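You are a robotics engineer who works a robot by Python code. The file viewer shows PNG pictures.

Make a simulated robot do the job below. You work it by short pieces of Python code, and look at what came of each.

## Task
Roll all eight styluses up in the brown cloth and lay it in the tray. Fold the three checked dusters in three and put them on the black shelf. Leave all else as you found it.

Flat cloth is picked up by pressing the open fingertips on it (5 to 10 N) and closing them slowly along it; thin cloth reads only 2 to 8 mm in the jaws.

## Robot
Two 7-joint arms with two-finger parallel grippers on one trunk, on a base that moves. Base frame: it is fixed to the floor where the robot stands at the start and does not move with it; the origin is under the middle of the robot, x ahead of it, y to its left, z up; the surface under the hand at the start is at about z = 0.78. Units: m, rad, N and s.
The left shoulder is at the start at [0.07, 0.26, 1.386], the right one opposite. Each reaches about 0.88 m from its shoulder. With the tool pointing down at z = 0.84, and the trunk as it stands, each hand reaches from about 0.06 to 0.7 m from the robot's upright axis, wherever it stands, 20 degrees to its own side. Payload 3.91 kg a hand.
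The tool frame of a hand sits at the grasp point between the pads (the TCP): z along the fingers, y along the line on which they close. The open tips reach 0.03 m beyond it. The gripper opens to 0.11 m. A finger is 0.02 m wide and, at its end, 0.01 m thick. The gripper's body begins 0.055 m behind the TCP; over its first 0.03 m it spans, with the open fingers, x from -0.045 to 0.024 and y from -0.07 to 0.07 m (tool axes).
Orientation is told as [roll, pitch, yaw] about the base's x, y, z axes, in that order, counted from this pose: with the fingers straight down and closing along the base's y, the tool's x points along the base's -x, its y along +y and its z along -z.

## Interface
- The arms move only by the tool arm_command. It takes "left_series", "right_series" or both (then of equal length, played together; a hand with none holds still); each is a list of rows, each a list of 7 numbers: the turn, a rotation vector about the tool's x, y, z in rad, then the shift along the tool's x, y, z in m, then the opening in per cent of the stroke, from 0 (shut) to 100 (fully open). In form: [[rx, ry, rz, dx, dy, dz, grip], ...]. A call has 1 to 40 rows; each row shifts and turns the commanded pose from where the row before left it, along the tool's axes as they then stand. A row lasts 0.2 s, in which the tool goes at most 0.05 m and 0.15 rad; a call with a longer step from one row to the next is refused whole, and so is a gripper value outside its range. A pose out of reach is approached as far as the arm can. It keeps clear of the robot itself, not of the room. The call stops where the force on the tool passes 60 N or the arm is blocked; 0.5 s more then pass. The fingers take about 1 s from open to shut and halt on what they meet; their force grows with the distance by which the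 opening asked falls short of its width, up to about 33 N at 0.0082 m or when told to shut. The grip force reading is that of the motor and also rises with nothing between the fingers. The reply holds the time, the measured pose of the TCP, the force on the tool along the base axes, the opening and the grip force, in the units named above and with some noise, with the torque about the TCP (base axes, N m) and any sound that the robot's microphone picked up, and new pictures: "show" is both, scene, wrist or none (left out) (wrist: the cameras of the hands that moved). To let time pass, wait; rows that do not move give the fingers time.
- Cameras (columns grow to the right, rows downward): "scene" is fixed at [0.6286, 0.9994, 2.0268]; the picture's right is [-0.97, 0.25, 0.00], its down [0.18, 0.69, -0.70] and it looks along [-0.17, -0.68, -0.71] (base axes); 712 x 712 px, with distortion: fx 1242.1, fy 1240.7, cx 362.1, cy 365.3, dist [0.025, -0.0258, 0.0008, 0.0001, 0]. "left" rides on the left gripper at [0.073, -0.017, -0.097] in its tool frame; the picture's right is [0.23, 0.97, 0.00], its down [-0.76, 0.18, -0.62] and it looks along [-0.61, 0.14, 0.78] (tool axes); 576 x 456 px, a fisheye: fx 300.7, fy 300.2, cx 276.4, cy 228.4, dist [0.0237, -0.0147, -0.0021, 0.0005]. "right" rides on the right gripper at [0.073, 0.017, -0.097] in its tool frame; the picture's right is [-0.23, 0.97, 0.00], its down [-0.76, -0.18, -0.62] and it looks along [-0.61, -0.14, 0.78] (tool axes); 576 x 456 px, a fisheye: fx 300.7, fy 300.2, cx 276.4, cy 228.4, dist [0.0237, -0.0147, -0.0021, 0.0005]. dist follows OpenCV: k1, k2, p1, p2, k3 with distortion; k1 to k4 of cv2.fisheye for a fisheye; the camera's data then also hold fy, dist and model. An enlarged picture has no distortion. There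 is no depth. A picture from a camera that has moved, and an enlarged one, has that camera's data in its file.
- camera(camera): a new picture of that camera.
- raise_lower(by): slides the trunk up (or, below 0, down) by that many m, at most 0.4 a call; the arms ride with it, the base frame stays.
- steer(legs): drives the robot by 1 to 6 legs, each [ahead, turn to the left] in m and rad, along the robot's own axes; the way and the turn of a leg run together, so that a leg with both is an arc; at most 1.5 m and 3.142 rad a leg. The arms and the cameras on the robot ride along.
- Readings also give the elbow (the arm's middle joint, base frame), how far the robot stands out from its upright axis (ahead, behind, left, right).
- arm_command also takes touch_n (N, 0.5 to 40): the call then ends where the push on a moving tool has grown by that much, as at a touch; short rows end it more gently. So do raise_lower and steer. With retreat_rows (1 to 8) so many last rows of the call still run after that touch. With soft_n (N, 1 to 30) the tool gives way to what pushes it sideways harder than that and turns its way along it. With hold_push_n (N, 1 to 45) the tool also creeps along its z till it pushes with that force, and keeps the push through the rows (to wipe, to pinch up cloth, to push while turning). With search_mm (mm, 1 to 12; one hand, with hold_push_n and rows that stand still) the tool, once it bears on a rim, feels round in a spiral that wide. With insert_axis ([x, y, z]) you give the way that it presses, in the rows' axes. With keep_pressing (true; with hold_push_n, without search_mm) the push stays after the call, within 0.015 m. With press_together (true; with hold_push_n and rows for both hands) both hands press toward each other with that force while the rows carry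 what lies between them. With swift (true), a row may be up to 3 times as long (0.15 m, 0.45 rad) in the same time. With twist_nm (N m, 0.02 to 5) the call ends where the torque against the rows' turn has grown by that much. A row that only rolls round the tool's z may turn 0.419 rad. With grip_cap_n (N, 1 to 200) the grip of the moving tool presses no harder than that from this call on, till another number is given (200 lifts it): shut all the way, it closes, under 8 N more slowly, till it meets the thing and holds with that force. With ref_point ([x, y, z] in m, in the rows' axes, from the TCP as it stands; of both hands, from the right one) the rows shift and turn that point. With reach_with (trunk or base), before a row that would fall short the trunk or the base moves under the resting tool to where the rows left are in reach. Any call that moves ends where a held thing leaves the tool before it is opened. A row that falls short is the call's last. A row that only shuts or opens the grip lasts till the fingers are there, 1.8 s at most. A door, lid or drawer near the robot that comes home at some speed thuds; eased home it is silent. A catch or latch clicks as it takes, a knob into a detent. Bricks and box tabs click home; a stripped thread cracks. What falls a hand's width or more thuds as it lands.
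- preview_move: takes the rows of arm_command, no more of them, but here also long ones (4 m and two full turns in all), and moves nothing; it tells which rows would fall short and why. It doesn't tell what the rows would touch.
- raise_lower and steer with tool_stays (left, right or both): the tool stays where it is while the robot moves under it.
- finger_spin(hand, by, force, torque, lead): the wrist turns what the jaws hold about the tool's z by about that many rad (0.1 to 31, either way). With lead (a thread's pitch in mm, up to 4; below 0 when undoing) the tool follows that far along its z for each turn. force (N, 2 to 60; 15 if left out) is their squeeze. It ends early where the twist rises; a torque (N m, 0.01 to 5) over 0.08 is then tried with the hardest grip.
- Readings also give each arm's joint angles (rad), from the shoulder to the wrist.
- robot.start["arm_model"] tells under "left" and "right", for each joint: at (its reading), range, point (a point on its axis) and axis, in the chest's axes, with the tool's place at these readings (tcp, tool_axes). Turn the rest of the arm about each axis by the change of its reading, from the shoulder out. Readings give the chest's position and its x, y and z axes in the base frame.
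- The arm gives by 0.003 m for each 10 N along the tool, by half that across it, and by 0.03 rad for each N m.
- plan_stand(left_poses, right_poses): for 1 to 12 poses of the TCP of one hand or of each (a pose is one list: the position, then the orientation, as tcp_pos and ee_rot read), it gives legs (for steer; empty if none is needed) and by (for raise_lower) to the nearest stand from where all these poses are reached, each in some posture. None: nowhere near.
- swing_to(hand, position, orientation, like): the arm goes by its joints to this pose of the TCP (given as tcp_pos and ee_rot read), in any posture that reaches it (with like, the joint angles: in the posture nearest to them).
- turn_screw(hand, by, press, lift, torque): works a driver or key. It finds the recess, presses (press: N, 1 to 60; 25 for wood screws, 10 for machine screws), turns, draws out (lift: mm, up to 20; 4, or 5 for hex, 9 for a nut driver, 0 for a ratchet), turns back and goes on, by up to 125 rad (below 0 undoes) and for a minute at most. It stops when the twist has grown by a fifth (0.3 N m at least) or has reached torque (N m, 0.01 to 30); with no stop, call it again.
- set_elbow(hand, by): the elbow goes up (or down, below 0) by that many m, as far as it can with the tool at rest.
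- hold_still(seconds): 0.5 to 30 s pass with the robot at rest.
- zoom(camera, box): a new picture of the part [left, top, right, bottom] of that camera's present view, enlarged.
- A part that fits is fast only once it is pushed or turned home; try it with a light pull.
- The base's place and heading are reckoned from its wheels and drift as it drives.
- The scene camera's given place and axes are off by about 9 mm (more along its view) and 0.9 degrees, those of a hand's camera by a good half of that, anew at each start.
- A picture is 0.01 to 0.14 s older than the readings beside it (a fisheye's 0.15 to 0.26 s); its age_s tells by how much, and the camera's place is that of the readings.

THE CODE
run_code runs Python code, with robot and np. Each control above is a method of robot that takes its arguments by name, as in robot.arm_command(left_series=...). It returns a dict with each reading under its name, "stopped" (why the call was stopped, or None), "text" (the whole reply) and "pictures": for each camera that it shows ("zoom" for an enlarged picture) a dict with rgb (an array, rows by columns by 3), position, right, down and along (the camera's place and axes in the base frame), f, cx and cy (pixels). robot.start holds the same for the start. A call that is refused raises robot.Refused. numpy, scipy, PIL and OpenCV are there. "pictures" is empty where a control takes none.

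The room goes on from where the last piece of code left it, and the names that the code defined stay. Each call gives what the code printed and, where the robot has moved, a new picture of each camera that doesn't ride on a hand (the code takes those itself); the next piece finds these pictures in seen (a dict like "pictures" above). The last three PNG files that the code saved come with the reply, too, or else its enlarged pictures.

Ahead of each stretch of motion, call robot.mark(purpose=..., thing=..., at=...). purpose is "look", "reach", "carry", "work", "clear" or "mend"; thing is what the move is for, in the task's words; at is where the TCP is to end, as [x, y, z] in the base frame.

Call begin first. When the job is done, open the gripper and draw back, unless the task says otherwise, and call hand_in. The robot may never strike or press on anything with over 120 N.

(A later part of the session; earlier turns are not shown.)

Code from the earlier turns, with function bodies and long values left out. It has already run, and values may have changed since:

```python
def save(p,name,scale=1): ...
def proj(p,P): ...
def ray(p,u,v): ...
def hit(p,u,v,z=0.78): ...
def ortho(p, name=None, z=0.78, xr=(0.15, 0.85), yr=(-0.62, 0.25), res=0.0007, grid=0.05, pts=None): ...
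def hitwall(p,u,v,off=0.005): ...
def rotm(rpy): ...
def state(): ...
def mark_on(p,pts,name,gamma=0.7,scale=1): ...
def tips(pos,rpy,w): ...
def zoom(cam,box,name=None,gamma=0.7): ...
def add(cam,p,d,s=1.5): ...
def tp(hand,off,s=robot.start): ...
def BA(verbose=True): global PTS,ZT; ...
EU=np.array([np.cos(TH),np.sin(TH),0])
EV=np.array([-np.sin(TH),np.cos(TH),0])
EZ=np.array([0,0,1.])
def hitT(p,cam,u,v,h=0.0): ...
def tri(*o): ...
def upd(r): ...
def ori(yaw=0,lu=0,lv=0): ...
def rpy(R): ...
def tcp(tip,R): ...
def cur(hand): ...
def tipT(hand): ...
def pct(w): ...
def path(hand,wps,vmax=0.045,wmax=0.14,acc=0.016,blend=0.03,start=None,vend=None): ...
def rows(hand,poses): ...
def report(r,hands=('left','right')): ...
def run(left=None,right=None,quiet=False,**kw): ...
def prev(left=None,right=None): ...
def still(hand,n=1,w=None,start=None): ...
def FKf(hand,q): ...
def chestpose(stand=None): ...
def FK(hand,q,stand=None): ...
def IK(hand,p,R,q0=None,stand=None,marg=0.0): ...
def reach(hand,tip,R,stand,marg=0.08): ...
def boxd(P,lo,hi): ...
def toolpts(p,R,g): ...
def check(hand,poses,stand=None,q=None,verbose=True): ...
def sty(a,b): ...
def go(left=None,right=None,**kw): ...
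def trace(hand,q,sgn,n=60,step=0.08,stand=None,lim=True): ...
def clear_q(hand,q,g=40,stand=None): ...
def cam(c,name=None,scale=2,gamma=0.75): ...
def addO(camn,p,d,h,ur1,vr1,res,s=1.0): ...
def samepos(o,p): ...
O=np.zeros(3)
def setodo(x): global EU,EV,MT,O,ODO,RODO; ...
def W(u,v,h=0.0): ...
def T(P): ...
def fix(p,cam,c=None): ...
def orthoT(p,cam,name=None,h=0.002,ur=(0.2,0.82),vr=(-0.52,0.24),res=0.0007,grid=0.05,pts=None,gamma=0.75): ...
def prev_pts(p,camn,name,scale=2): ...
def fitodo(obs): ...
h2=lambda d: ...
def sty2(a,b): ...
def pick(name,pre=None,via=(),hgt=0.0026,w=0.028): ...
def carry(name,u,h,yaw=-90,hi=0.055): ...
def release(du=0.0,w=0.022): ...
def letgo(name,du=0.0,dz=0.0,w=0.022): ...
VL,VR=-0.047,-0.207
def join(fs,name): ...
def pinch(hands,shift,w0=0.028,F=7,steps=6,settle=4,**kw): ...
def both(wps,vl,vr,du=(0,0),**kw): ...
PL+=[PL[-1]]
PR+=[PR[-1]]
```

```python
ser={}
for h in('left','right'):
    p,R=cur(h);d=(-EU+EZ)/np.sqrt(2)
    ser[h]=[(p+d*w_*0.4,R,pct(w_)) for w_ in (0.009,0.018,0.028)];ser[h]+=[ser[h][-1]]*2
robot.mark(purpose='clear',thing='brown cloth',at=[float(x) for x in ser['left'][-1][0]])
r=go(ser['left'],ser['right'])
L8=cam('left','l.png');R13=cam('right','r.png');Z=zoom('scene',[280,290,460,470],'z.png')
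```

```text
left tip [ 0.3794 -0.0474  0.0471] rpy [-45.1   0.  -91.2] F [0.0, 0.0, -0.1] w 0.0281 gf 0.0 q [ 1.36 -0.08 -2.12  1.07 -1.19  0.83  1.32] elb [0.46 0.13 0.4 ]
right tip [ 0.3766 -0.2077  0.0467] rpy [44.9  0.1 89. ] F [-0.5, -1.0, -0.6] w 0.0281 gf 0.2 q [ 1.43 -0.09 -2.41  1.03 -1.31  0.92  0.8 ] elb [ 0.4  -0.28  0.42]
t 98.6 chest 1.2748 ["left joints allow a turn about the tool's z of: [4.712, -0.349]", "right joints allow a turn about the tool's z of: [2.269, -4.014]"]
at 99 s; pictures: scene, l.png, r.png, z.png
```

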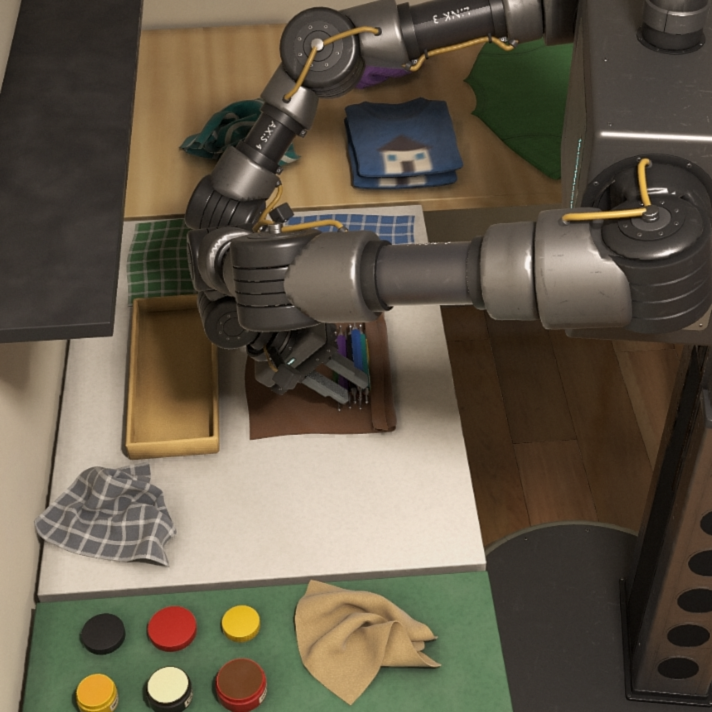

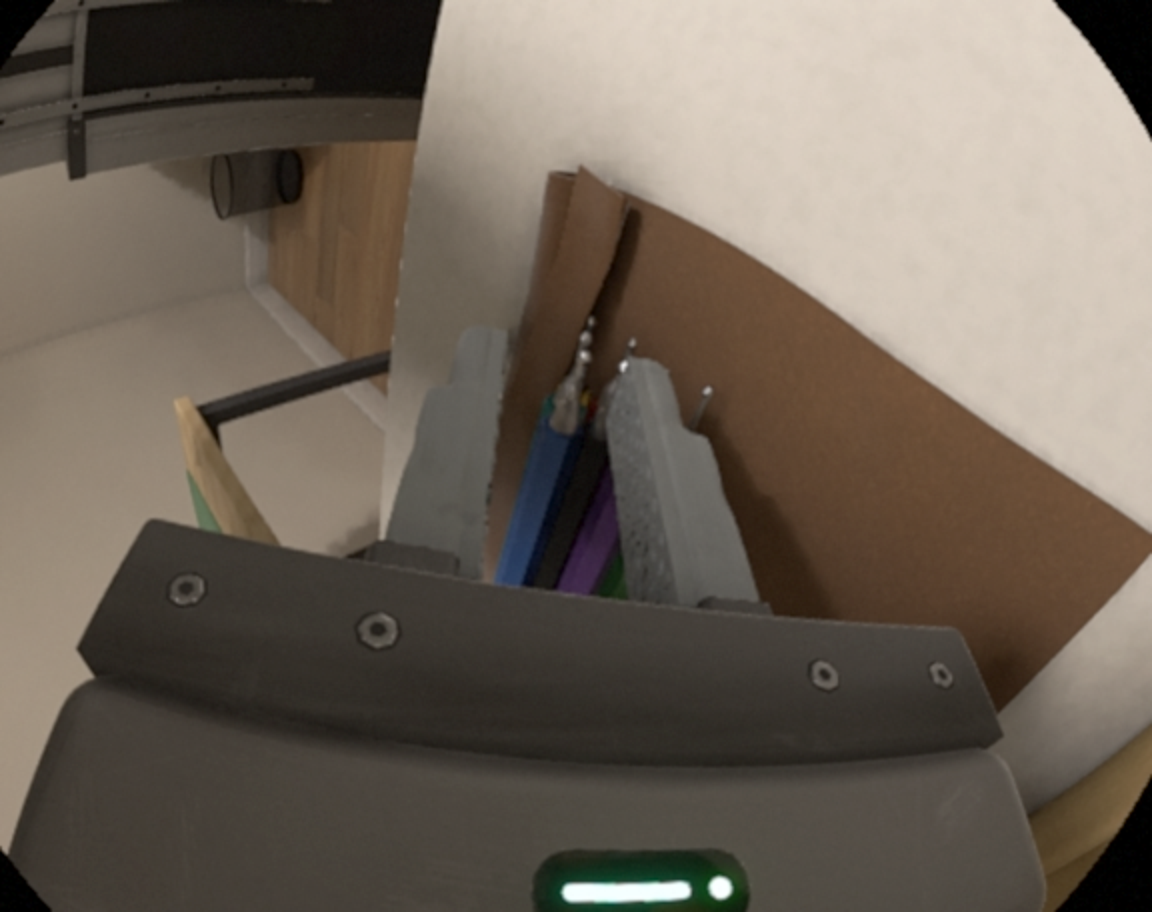

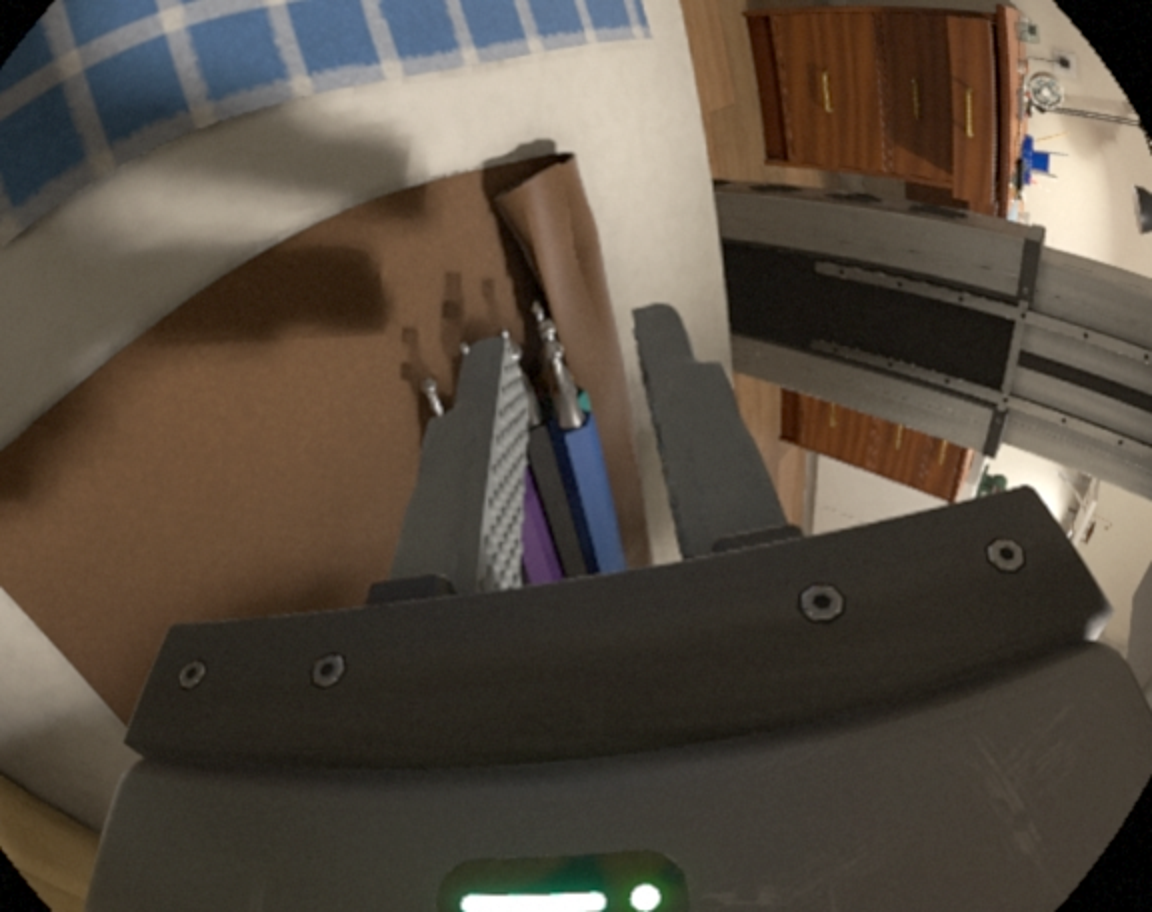

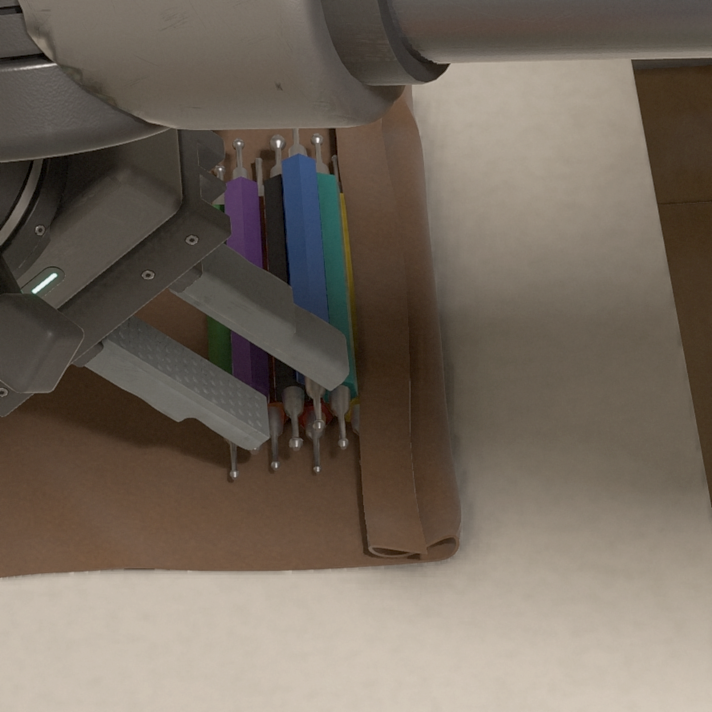

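```python
def hitV(p,camn,u,v,vv):
    q=fix(p,camn);r_=ray(q,u,v);o=q['position'];t=(vv-(o-O)@EV)/(r_@EV);return T(o+t*r_)
Zs=zoom('scene',[340,385,410,455],'z1.png',0.6)
ZLh=zoom('left',[230,50,370,190],'z2.png',0.6);ZRh=zoom('right',[200,50,340,190],'z3.png',0.6)
```

```text
at 99 s; pictures: z1.png, z2.png, z3.png
```

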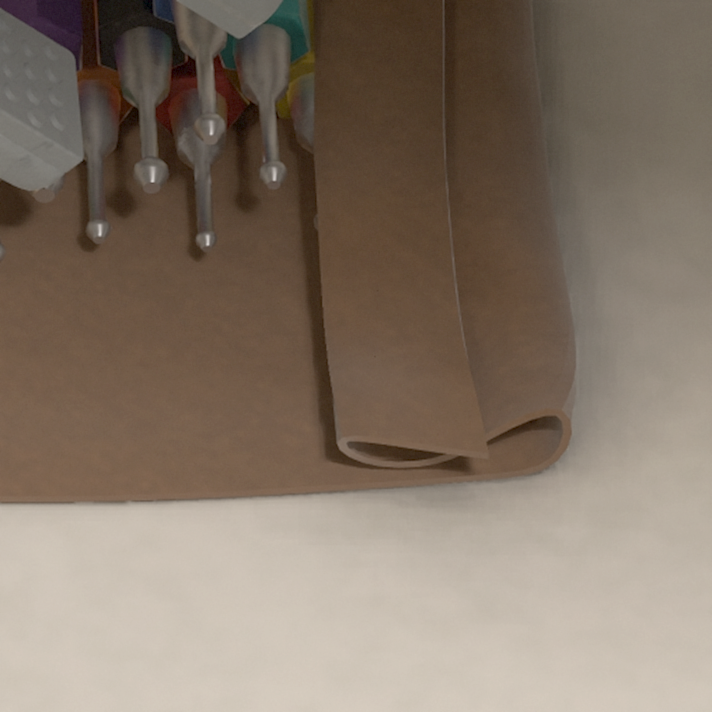

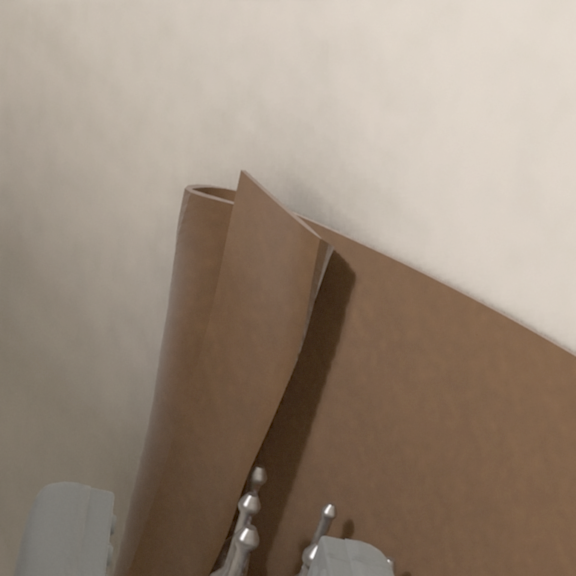

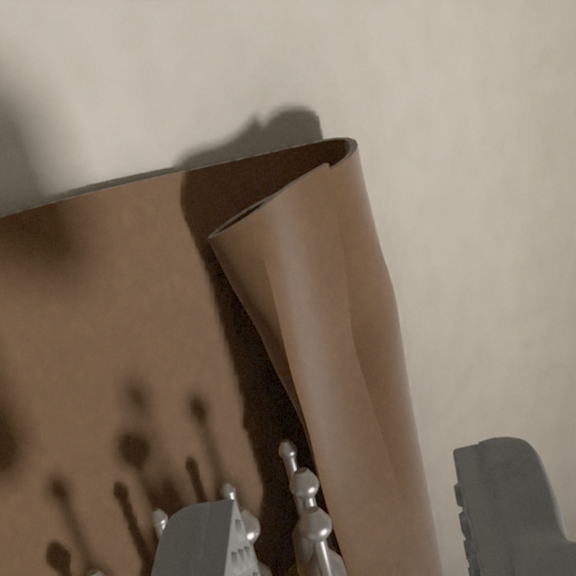

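```python
print('L corner',tri((Zs,'scene',487,456),(ZLh,'left',243,171)))
print('L crest',tri((Zs,'scene',338,442),(ZLh,'left',326,243)))
print('L back',tri((Zs,'scene',566,414),(ZLh,'left',187,187)))
for nm,(u,v) in dict(crest=(338,442),crestlo=(400,467),corner=(487,456),backtop=(550,410),back=(571,430),bottom=(200,500)).items(): print(nm,hitV(Zs,'scene',u,v,-0.004))
for nm,(u,v) in dict(crest=(210,237),edge=(328,165),back=(356,143)).items(): print(nm,[hitV(ZRh,'right',u,v,vv) for vv in(-0.240,-0.244)])
for nm,(u,v) in dict(blue=(210,129),black=(150,174),teal=(273,174),orange=(97,230),red=(205,241)).items(): print(nm,hitV(Zs,'scene',u,v,-0.051))
print('green',hitV(Z,'scene',233,474,-0.050),'far corner',hitT(seen['scene'],'scene',250,439,0.0015))
for v_ in (100,200,300): print(hitT(Zs,'scene',{100:316,200:316,300:321}[v_],v_,0.009),hitT(Zs,'scene',{100:443,200:448,300:456}[v_],v_,0.009))
```

```text
L corner (array([ 0.3385, -0.006 ,  0.009 ]), np.float64(0.0003384922986397714))
L crest (array([ 0.3577, -0.0108,  0.0084]), np.float64(0.00031531812608487635))
L back (array([ 0.3275, -0.0118,  0.0096]), np.float64(0.0002085109359615348))
crest [ 0.3585 -0.004   0.0155]
crestlo [ 0.3503 -0.004   0.0098]
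corner [ 0.3388 -0.004   0.0109]
backtop [ 0.3306 -0.004   0.0191]
back [ 0.3278 -0.004   0.0149]
bottom [ 0.3767 -0.004   0.0059]
crest [array([ 0.3547, -0.24  ,  0.0056]), array([ 0.3654, -0.244 ,  0.0201])]
edge [array([ 0.3214, -0.24  , -0.001 ]), array([ 0.3356, -0.244 ,  0.0142])]
back [array([ 0.3092, -0.24  , -0.0057]), array([ 0.3246, -0.244 ,  0.01  ])]
blue [ 0.3715 -0.051   0.0269]
black [ 0.3797 -0.051   0.0189]
teal [ 0.3632 -0.051   0.0173]
orange [ 0.387  -0.051   0.0085]
red [ 0.3725 -0.051   0.005 ]
green [ 0.4015 -0.05    0.0066] far corner [ 0.5233 -0.012   0.0015]
[ 0.3558 -0.0719  0.009 ] [ 0.3387 -0.0704  0.009 ]
[ 0.3573 -0.0535  0.009 ] [ 0.3396 -0.0519  0.009 ]
[ 0.3581 -0.0353  0.009 ] [ 0.3402 -0.0337  0.009 ]
at 99 s; pictures: none, as the robot has not moved
```

```python
VL,VR=-0.034,-0.220
PL,PR=both([(0.368,0.052,25,0.024),(0.356,0.040,5,0.020),(0.356,0.017,5,0.020)],VL,VR,vmax=0.03,blend=0.012)
PL+=[PL[-1]]*2;PR+=[PR[-1]]*2
check('left',PL);check('right',PR)
robot.mark(purpose='mend',thing='brown cloth',at=[float(x) for x in tcp((0.356,VL,0.004),ori(-90,5))])
r=go(PL,PR)
L8=cam('left');R13=cam('right');Z=zoom('scene',[320,350,420,450],'z.png',0.6)
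ZLh=zoom('left',[200,70,370,240],'z2.png',0.6);ZRh=zoom('right',[200,70,370,240],'z3.png',0.6);join(['z2.png','z3.png'],'z4.png')
orthoT(ZLh,'left','ol.png',h=0.008,ur=(0.30,0.42),vr=(-0.08,0.01),res=0.0002,grid=0.01,gamma=0.6);orthoT(ZRh,'right','or.png',h=0.008,ur=(0.30,0.42),vr=(-0.265,-0.175),res=0.0002,grid=0.01,gamma=0.6);join(['ol.png','or.png'],'o.png')
```

```text
left 10 {'shelf': 0.0753, 'wall': 0.1953, 'table': 0.0154, 'ik': 0.0001} q end [ 1.36  0.02 -2.01  1.81 -1.15 -0.22  1.94]
right 10 {'shelf': 0.1015, 'wall': 0.1953, 'table': 0.0154, 'ik': 0.0002} q end [ 1.44  0.31 -2.12  1.92 -1.07 -0.23  1.39]
left tip [ 0.3562 -0.0333  0.017 ] rpy [ -5.   -0.1 -91.6] F [0.1, 0.1, -0.2] w 0.02 gf 0.1 q [ 1.37  0.02 -2.03  1.81 -1.13 -0.22  1.94] elb [0.47 0.16 0.41]
right tip [ 0.3561 -0.2197  0.0172] rpy [ 5.1 -0.1 88.5] F [0.2, -0.2, -0.2] w 0.0203 gf 0.0 q [ 1.43  0.32 -2.11  1.92 -1.07 -0.23  1.39] elb [ 0.37 -0.42  0.43]
t 101.0 chest 1.2757 ["left joints allow a turn about the tool's z of: [5.061, -1.047]", "right joints allow a turn about the tool's z of: [1.571, -4.538]"]
at 101 s; pictures: scene, z.png, z4.png, o.png
```

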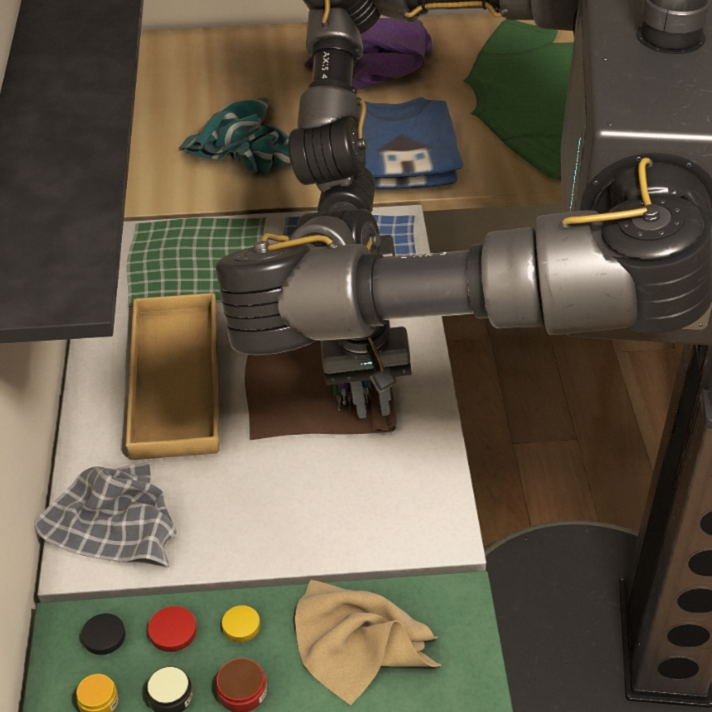

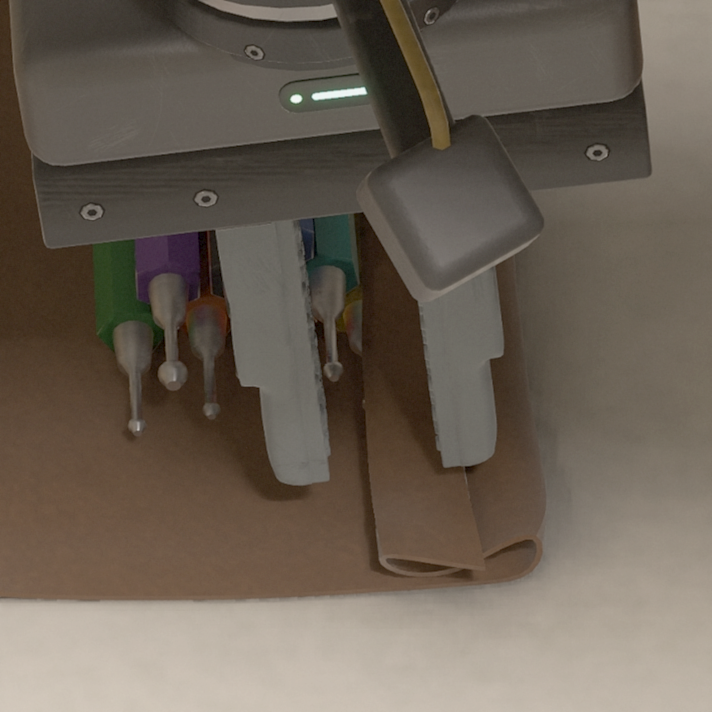

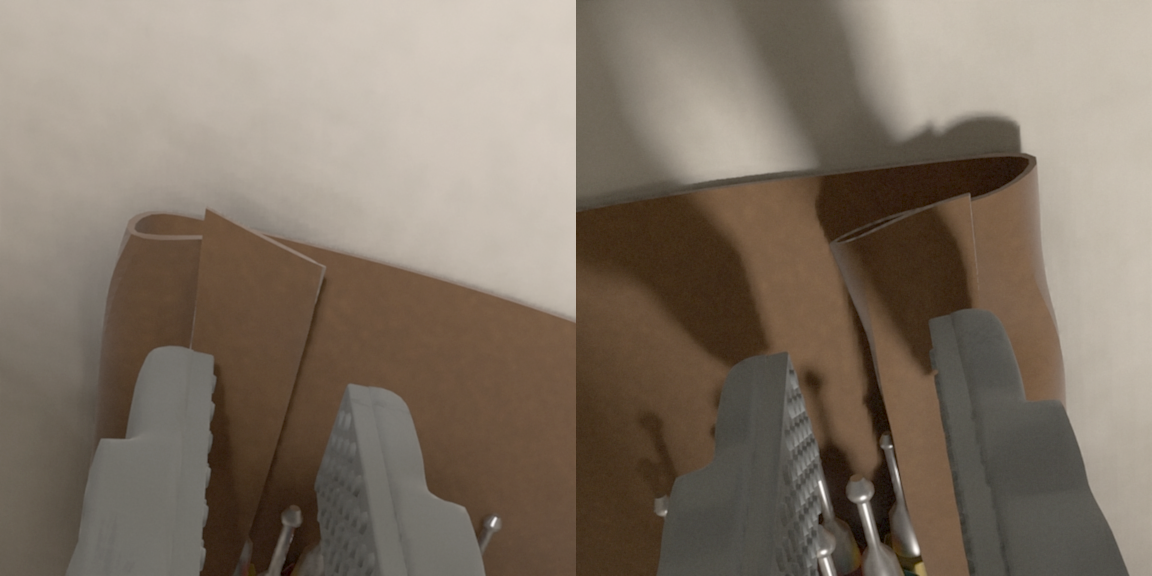

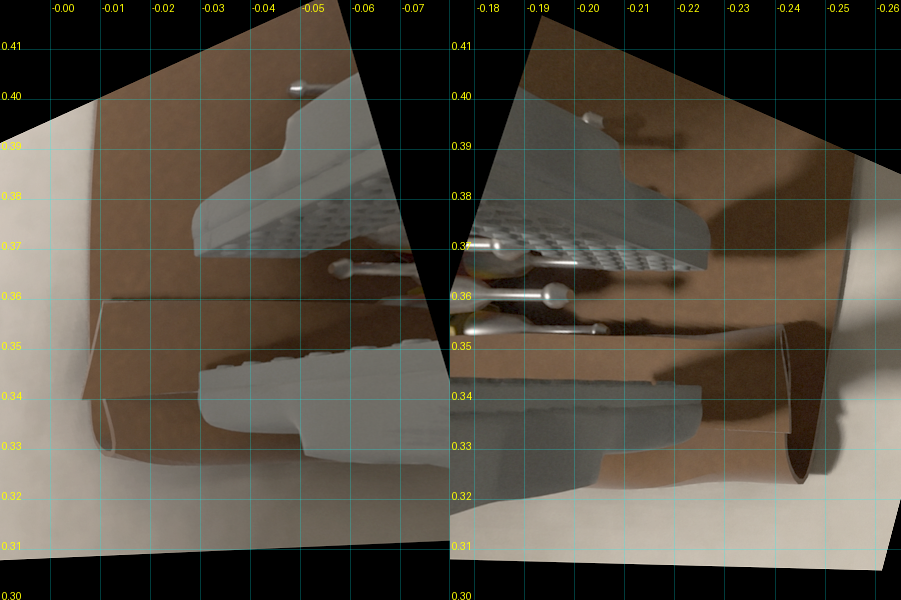

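```python
PL=path('left',[((0.356,VL,0.0035),ori(-90,4),0.020)],vmax=0.008);PR=path('right',[((0.3522,VR,0.0035),ori(90,4),0.020)],vmax=0.008)
n_=max(len(PL),len(PR));PL+=[PL[-1]]*(n_-len(PL)+1);PR+=[PR[-1]]*(n_-len(PR)+1)
for P in(PL,PR):
    p,R,g=P[-1];P+=[(p-EU*0.006*k/4,R,pct(0.02*(1-k/4))) for k in range(1,5)];P+=[P[-1]]*4
r=go(PL,PR)
Z=zoom('scene',[320,350,420,450],'z.png',0.6)
ZLh=zoom('left',[200,70,370,240],'z2.png',0.6);ZRh=zoom('right',[200,70,370,240],'z3.png',0.6);join(['z2.png','z3.png'],'z4.png')
```

```text
left tip [ 0.3496 -0.0341  0.0034] rpy [ -4.    0.4 -91.1] F [0.3, -0.3, 0.3] w 0.0021 gf 33.5 q [ 1.35 -0.01 -2.06  1.8  -1.12 -0.26  1.96] elb [0.47 0.15 0.4 ]
right tip [ 0.3463 -0.2202  0.0042] rpy [ 4.2 -0.1 89. ] F [0.4, -0.2, 0.3] w 0.0021 gf 33.1 q [ 1.41  0.31 -2.14  1.93 -1.04 -0.28  1.39] elb [ 0.36 -0.42  0.42]
t 103.5 chest 1.2752 ["left joints allow a turn about the tool's z of: [5.061, -1.047]", "right joints allow a turn about the tool's z of: [1.571, -4.538]"]
at 104 s; pictures: scene, z.png, z4.png
```

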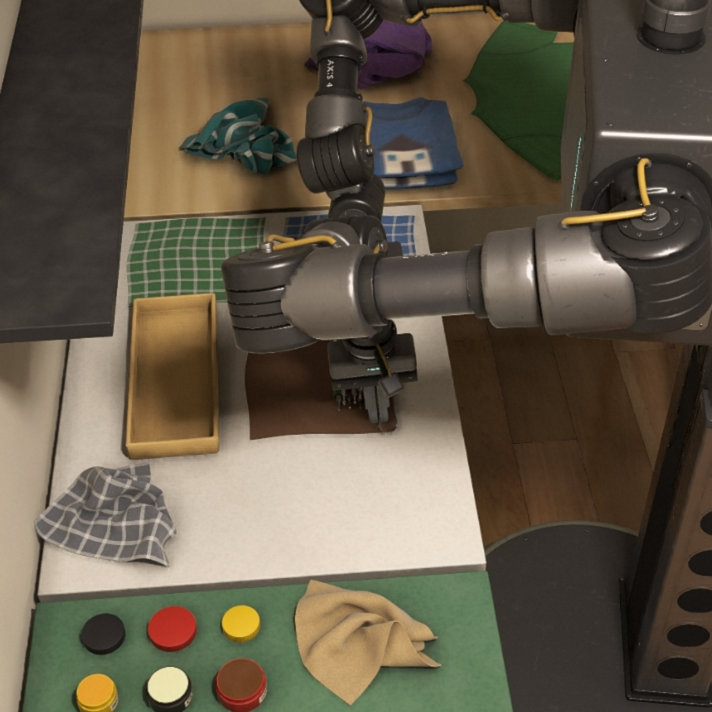

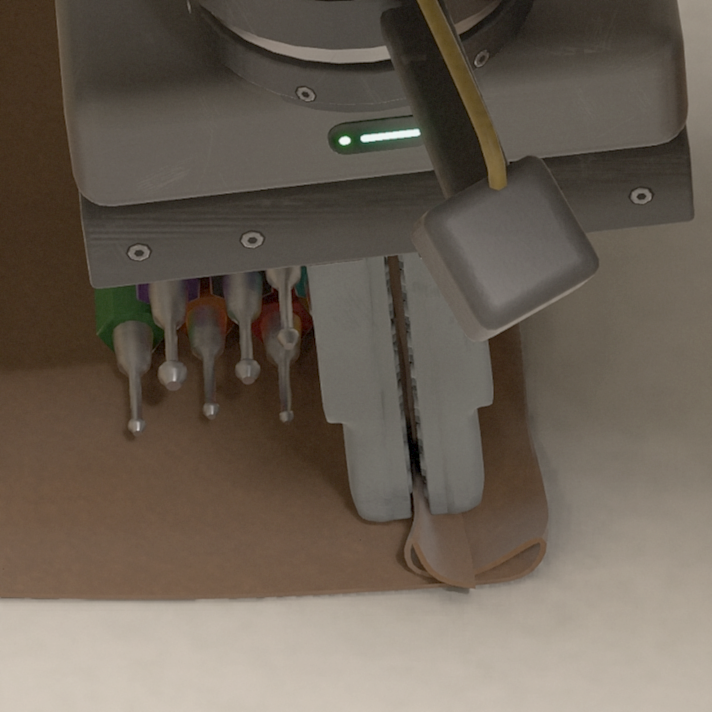

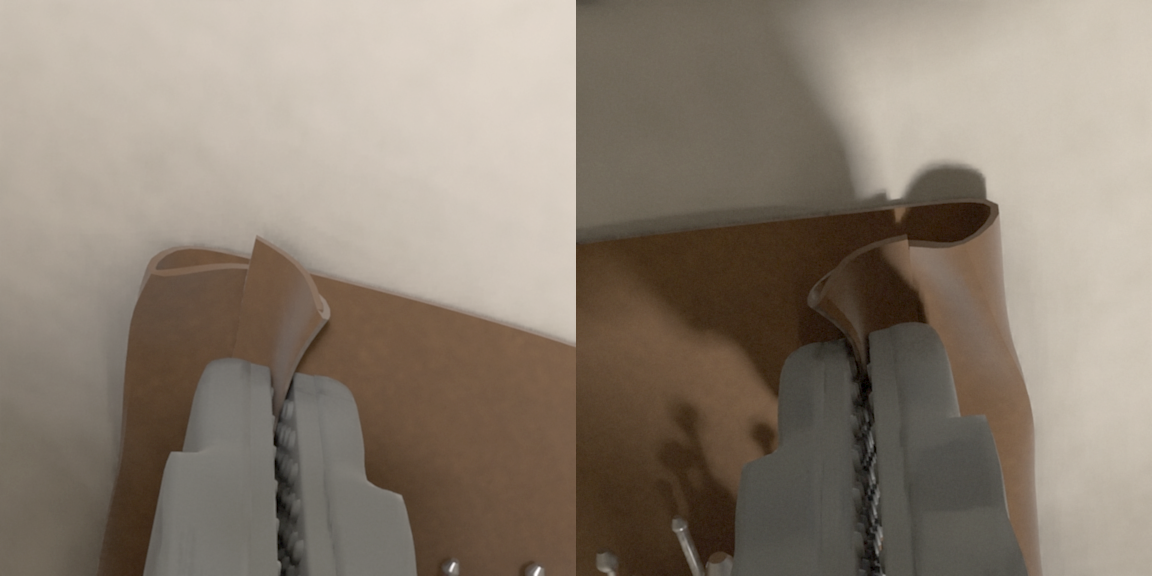

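```python
PL,PR=both([(0.343,0.030,6,0.0),(0.356,0.052,15,0.0),(0.384,0.047,28,0.0),(0.404,0.035,35,0.0)],VL-0.001,VR+0.001,du=(0.001,-0.001),vmax=0.016,wmax=0.10,acc=0.008,blend=0.012)
PL+=[PL[-1]];PR+=[PR[-1]]
check('left',PL);check('right',PR)
robot.mark(purpose='work',thing='brown cloth',at=[float(x) for x in PL[-1][0]])
r=go(PL,PR)
def look3(box=[290,310,430,450],hb=[180,50,390,260]):
    global Z,ZLh,ZRh
    Z=zoom('scene',box,'z.png',0.6)
    ZLh=zoom('left',hb,'z2.png',0.6);ZRh=zoom('right',hb,'z3.png',0.6);join(['z2.png','z3.png'],'z4.png')
look3()
```

```text
left 11 {'shelf': 0.0745, 'wall': 0.1915, 'table': 0.007, 'ik': 0.0001} q end [ 1.38 -0.01 -2.07  1.2  -1.14  0.6   1.39]
right 11 {'shelf': 0.096, 'wall': 0.1905, 'table': 0.0078, 'ik': 0.0001} q end [ 1.44  0.01 -2.27  1.12 -1.26  0.67  0.88]
left tip [ 0.4048 -0.0346  0.0348] rpy [-35.   -0.1 -91.1] F [-0.3, -0.4, -0.1] w 0.0021 gf 32.8 q [ 1.37  0.   -2.05  1.2  -1.16  0.58  1.38] elb [0.47 0.15 0.41]
right tip [ 0.4021 -0.2186  0.0346] rpy [34.8  0.2 88.6] F [-0.4, -0.7, -0.5] w 0.0021 gf 33.0 q [ 1.44  0.02 -2.24  1.13 -1.28  0.65  0.88] elb [ 0.39 -0.32  0.43]
t 106.0 chest 1.2753 ["left joints allow a turn about the tool's z of: [4.712, -1.745]", "right joints allow a turn about the tool's z of: [2.094, -4.014]"]
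at 106 s; pictures: scene, z.png, z4.png
```

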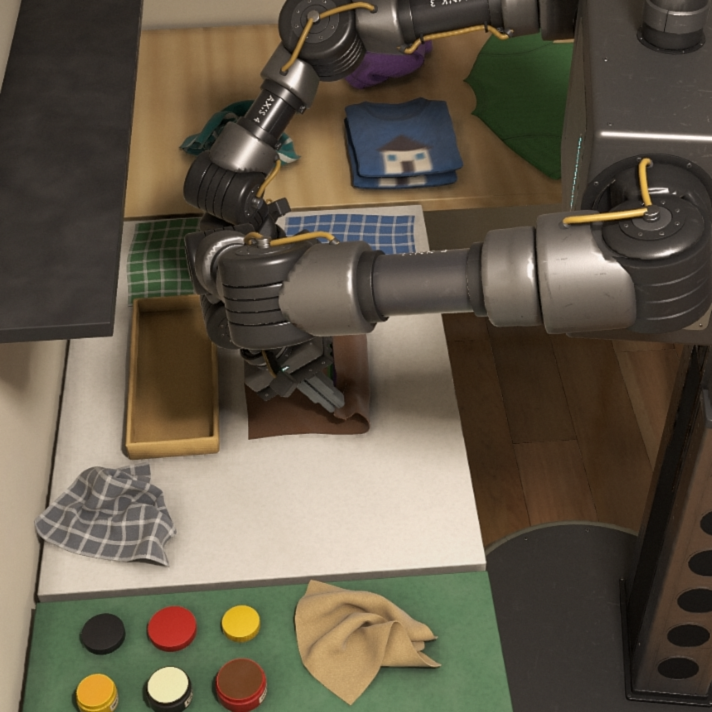

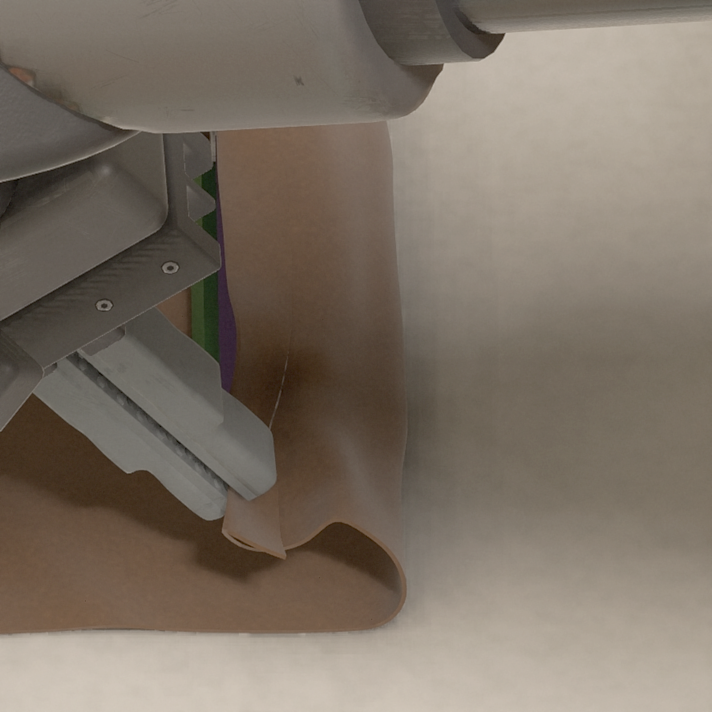

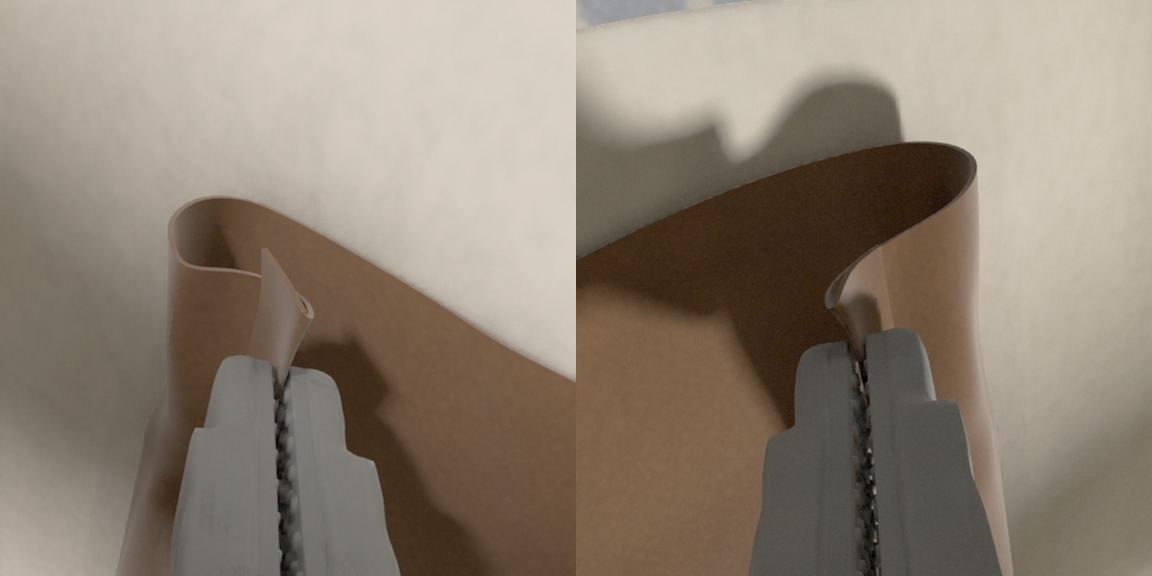

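```python
print(hitT(Z,'scene',192,300,0.008),hitT(Z,'scene',403,300,0.012),hitT(Z,'scene',234,320,0.03),hitT(seen['scene'],'scene',248.5,439,0.0015))
PL,PR=both([(0.419,0.024,35,0.0),(0.430,0.013,32,0.0)],VL-0.003,VR+0.003,du=(0.001,-0.001),vmax=0.010,wmax=0.10,acc=0.008,blend=0.008)
PL+=[PL[-1]];PR+=[PR[-1]]
robot.mark(purpose='work',thing='brown cloth',at=[float(x) for x in PL[-1][0]])
r=go(PL,PR);look3([280,310,420,450])
```

```text
[ 0.4122 -0.1278  0.008 ] [ 0.3544 -0.1188  0.012 ] [ 0.4019 -0.0976  0.03  ] [ 0.5253 -0.0122  0.0015]
left tip [ 0.4315 -0.0376  0.0135] rpy [-31.9  -0.2 -91.1] F [0.0, -0.3, 0.3] w 0.0021 gf 32.9 q [ 1.36 -0.05 -2.11  1.05 -1.14  0.6   1.31] elb [0.47 0.14 0.4 ]
right tip [ 0.4298 -0.2173  0.0131] rpy [31.9 -0.1 88.9] F [-0.3, -0.7, -0.4] w 0.0021 gf 32.9 q [ 1.4  -0.05 -2.31  0.95 -1.24  0.69  0.8 ] elb [ 0.4  -0.29  0.41]
t 107.7 chest 1.2752 ["left joints allow a turn about the tool's z of: [4.712, -1.92]", "right joints allow a turn about the tool's z of: [2.269, -4.014]"]
at 108 s; pictures: scene, z.png, z4.png
```

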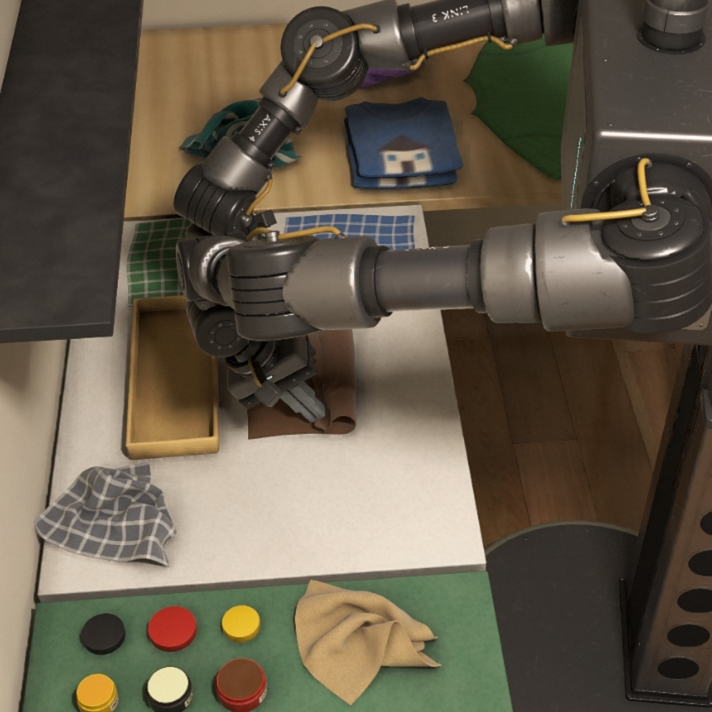

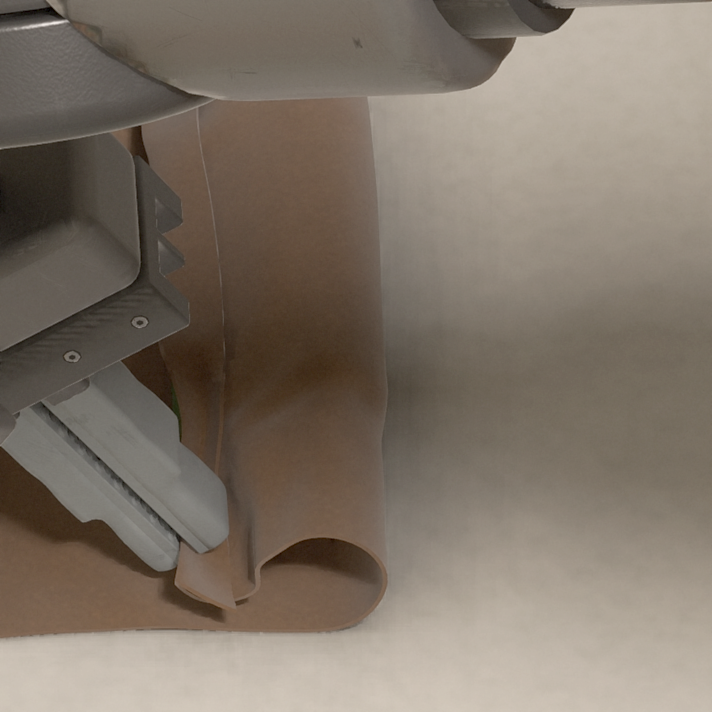

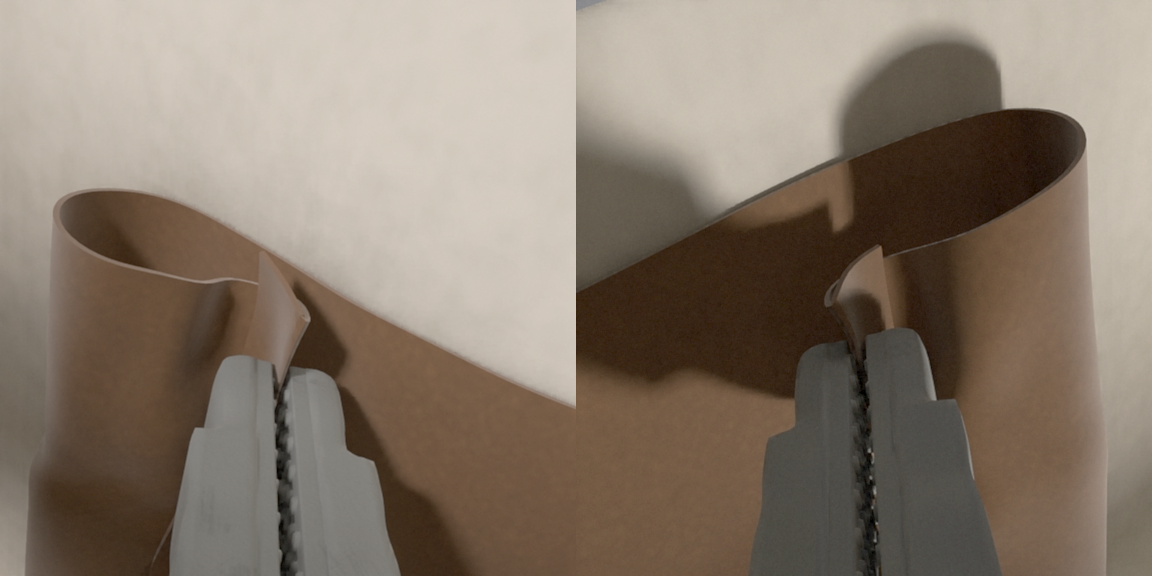

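```python
print(hitT(Z,'scene',380,250,0.012),hitT(Z,'scene',145,150,0.012),hitT(Z,'scene',178,400,0.008),hitT(Z,'scene',202,150,0.025))
vl,vr=VL-0.003,VR+0.003
PL,PR=both([(0.431,0.008,22,0.0),(0.438,0.009,15,0.016)],vl,vr,du=(0.001,-0.001),vmax=0.010,wmax=0.10,acc=0.01,blend=0.002)
PL+=[PL[-1]];PR+=[PR[-1]]
VL,VR=-0.047,-0.207
PL+=path('left',[((0.447,vl,0.04),ori(-90,10),0.016),((0.516,VL,0.04),ori(-90),0.016),((0.516,VL,0.018),ori(-90),0.016)],start=PL[-1],vmax=0.03,blend=0.015)
PR+=path('right',[((0.445,vr,0.04),ori(90,10),0.016),((0.512,VR,0.04),ori(90),0.016),((0.512,VR,0.018),ori(90),0.016)],start=PR[-1],vmax=0.03,blend=0.015)
PL+=[PL[-1]]*2;PR+=[PR[-1]]*2
check('left',PL);check('right',PR)
robot.mark(purpose='reach',thing='brown cloth',at=[float(x) for x in tcp((0.516,VL,0.0016),ori(-90))])
r=go(PL,PR)
Z=zoom('scene',[230,300,400,470],'z.png',0.6)
L8=cam('left');R13=cam('right')
orthoT(L8,'left','ol.png',h=0.0015,ur=(0.34,0.57),vr=(-0.14,0.02),res=0.0003,grid=0.01,gamma=0.6);orthoT(R13,'right','or.png',h=0.0015,ur=(0.34,0.57),vr=(-0.28,-0.12),res=0.0003,grid=0.01,gamma=0.6);join(['ol.png','or.png'],'o.png')
```

```text
[ 0.3732 -0.14    0.012 ] [ 0.4364 -0.1857  0.012 ] [ 0.432  -0.0912  0.008 ] [ 0.4206 -0.1708  0.025 ]
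left 15 {'shelf': 0.0743, 'wall': 0.1839, 'table': 0.0047, 'ik': 0.0002} q end [ 1.44  0.   -2.08  1.32 -1.05 -0.01  1.53]
right 14 {'shelf': 0.0806, 'wall': 0.1823, 'table': 0.0047, 'ik': 0.0002} q end [ 1.47  0.15 -2.11  1.36 -1.    0.01  1.07]
left tip [ 0.5161 -0.0463  0.0173] rpy [ -0.1   0.1 -91.1] F [0.0, 0.0, -0.1] w 0.0161 gf 0.0 q [ 1.44 -0.   -2.09  1.32 -1.04 -0.    1.53] elb [0.48 0.15 0.43]
right tip [ 0.5117 -0.207   0.0179] rpy [ 0.2  0.2 88.8] F [0.1, -0.2, -0.2] w 0.0156 gf 0.0 q [ 1.48  0.13 -2.15  1.36 -0.98  0.03  1.09] elb [ 0.39 -0.36  0.45]
t 110.8 chest 1.2754 ["left joints allow a turn about the tool's z of: [4.712, -1.745]", "right joints allow a turn about the tool's z of: [2.094, -4.189]"]
at 111 s; pictures: scene, z.png, o.png
```

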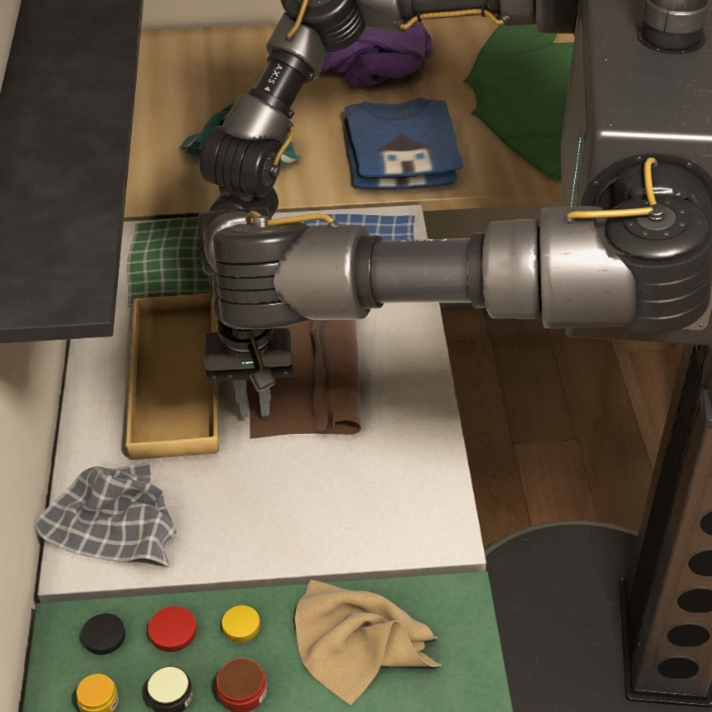

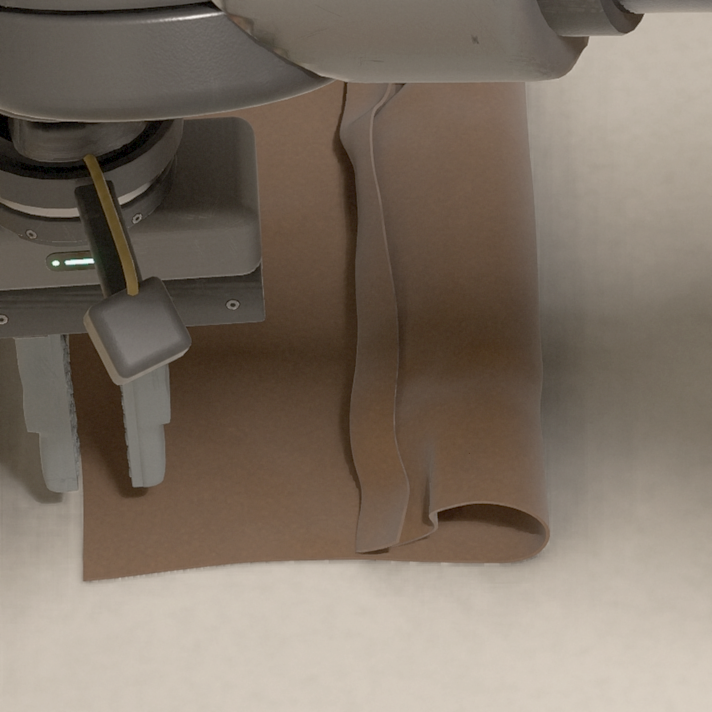

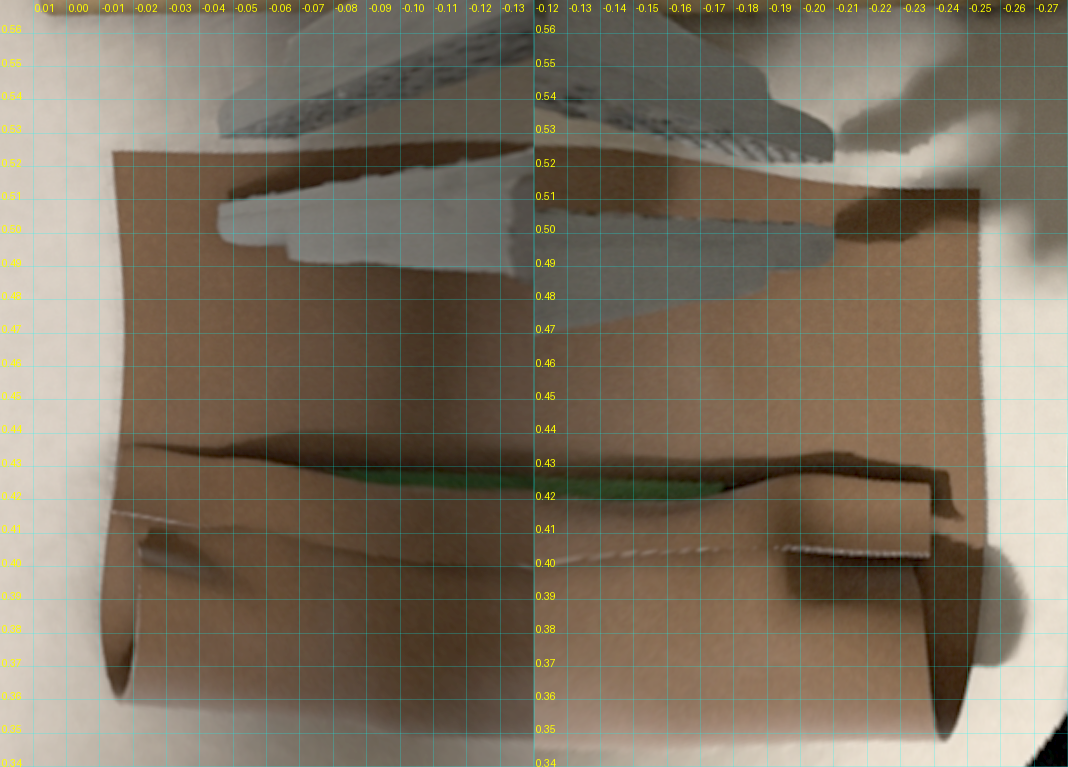

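```python
PL=path('left',[((0.512,VL,0.003),ori(-90),0.016)],vmax=0.012);PR=path('right',[((0.505,VR,0.003),ori(90),0.016)],vmax=0.012)
r=go(PL,PR,quiet=True)
robot.mark(purpose='work',thing='brown cloth',at=[float(x) for x in tcp((0.505,VL,0.0),ori(-90))])
r=pinch(['left','right'],{'left':(-0.007,0),'right':(-0.007,0)},w0=0.016,steps=4,settle=3)
look3([230,330,370,470],[200,70,370,240])
```

```text
left tip [ 0.5062 -0.0477  0.0017] rpy [  0.4  -0.1 -91.2] F [1.8, -0.3, 6.8] w 0.0 gf 1.7 q [ 1.42 -0.01 -2.11  1.33 -1.01 -0.03  1.55] elb [0.47 0.15 0.42]
right tip [ 0.4994 -0.2065  0.0012] rpy [-0.5 -0.2 88.6] F [1.5, -0.6, 6.7] w 0.0003 gf 1.8 q [ 1.45  0.15 -2.15  1.39 -0.95 -0.03  1.1 ] elb [ 0.39 -0.36  0.43]
t 113.8 chest 1.2755 ["left joints allow a turn about the tool's z of: [4.712, -1.745]", "right joints allow a turn about the tool's z of: [2.094, -4.189]"]
at 114 s; pictures: scene, z.png, z4.png
```

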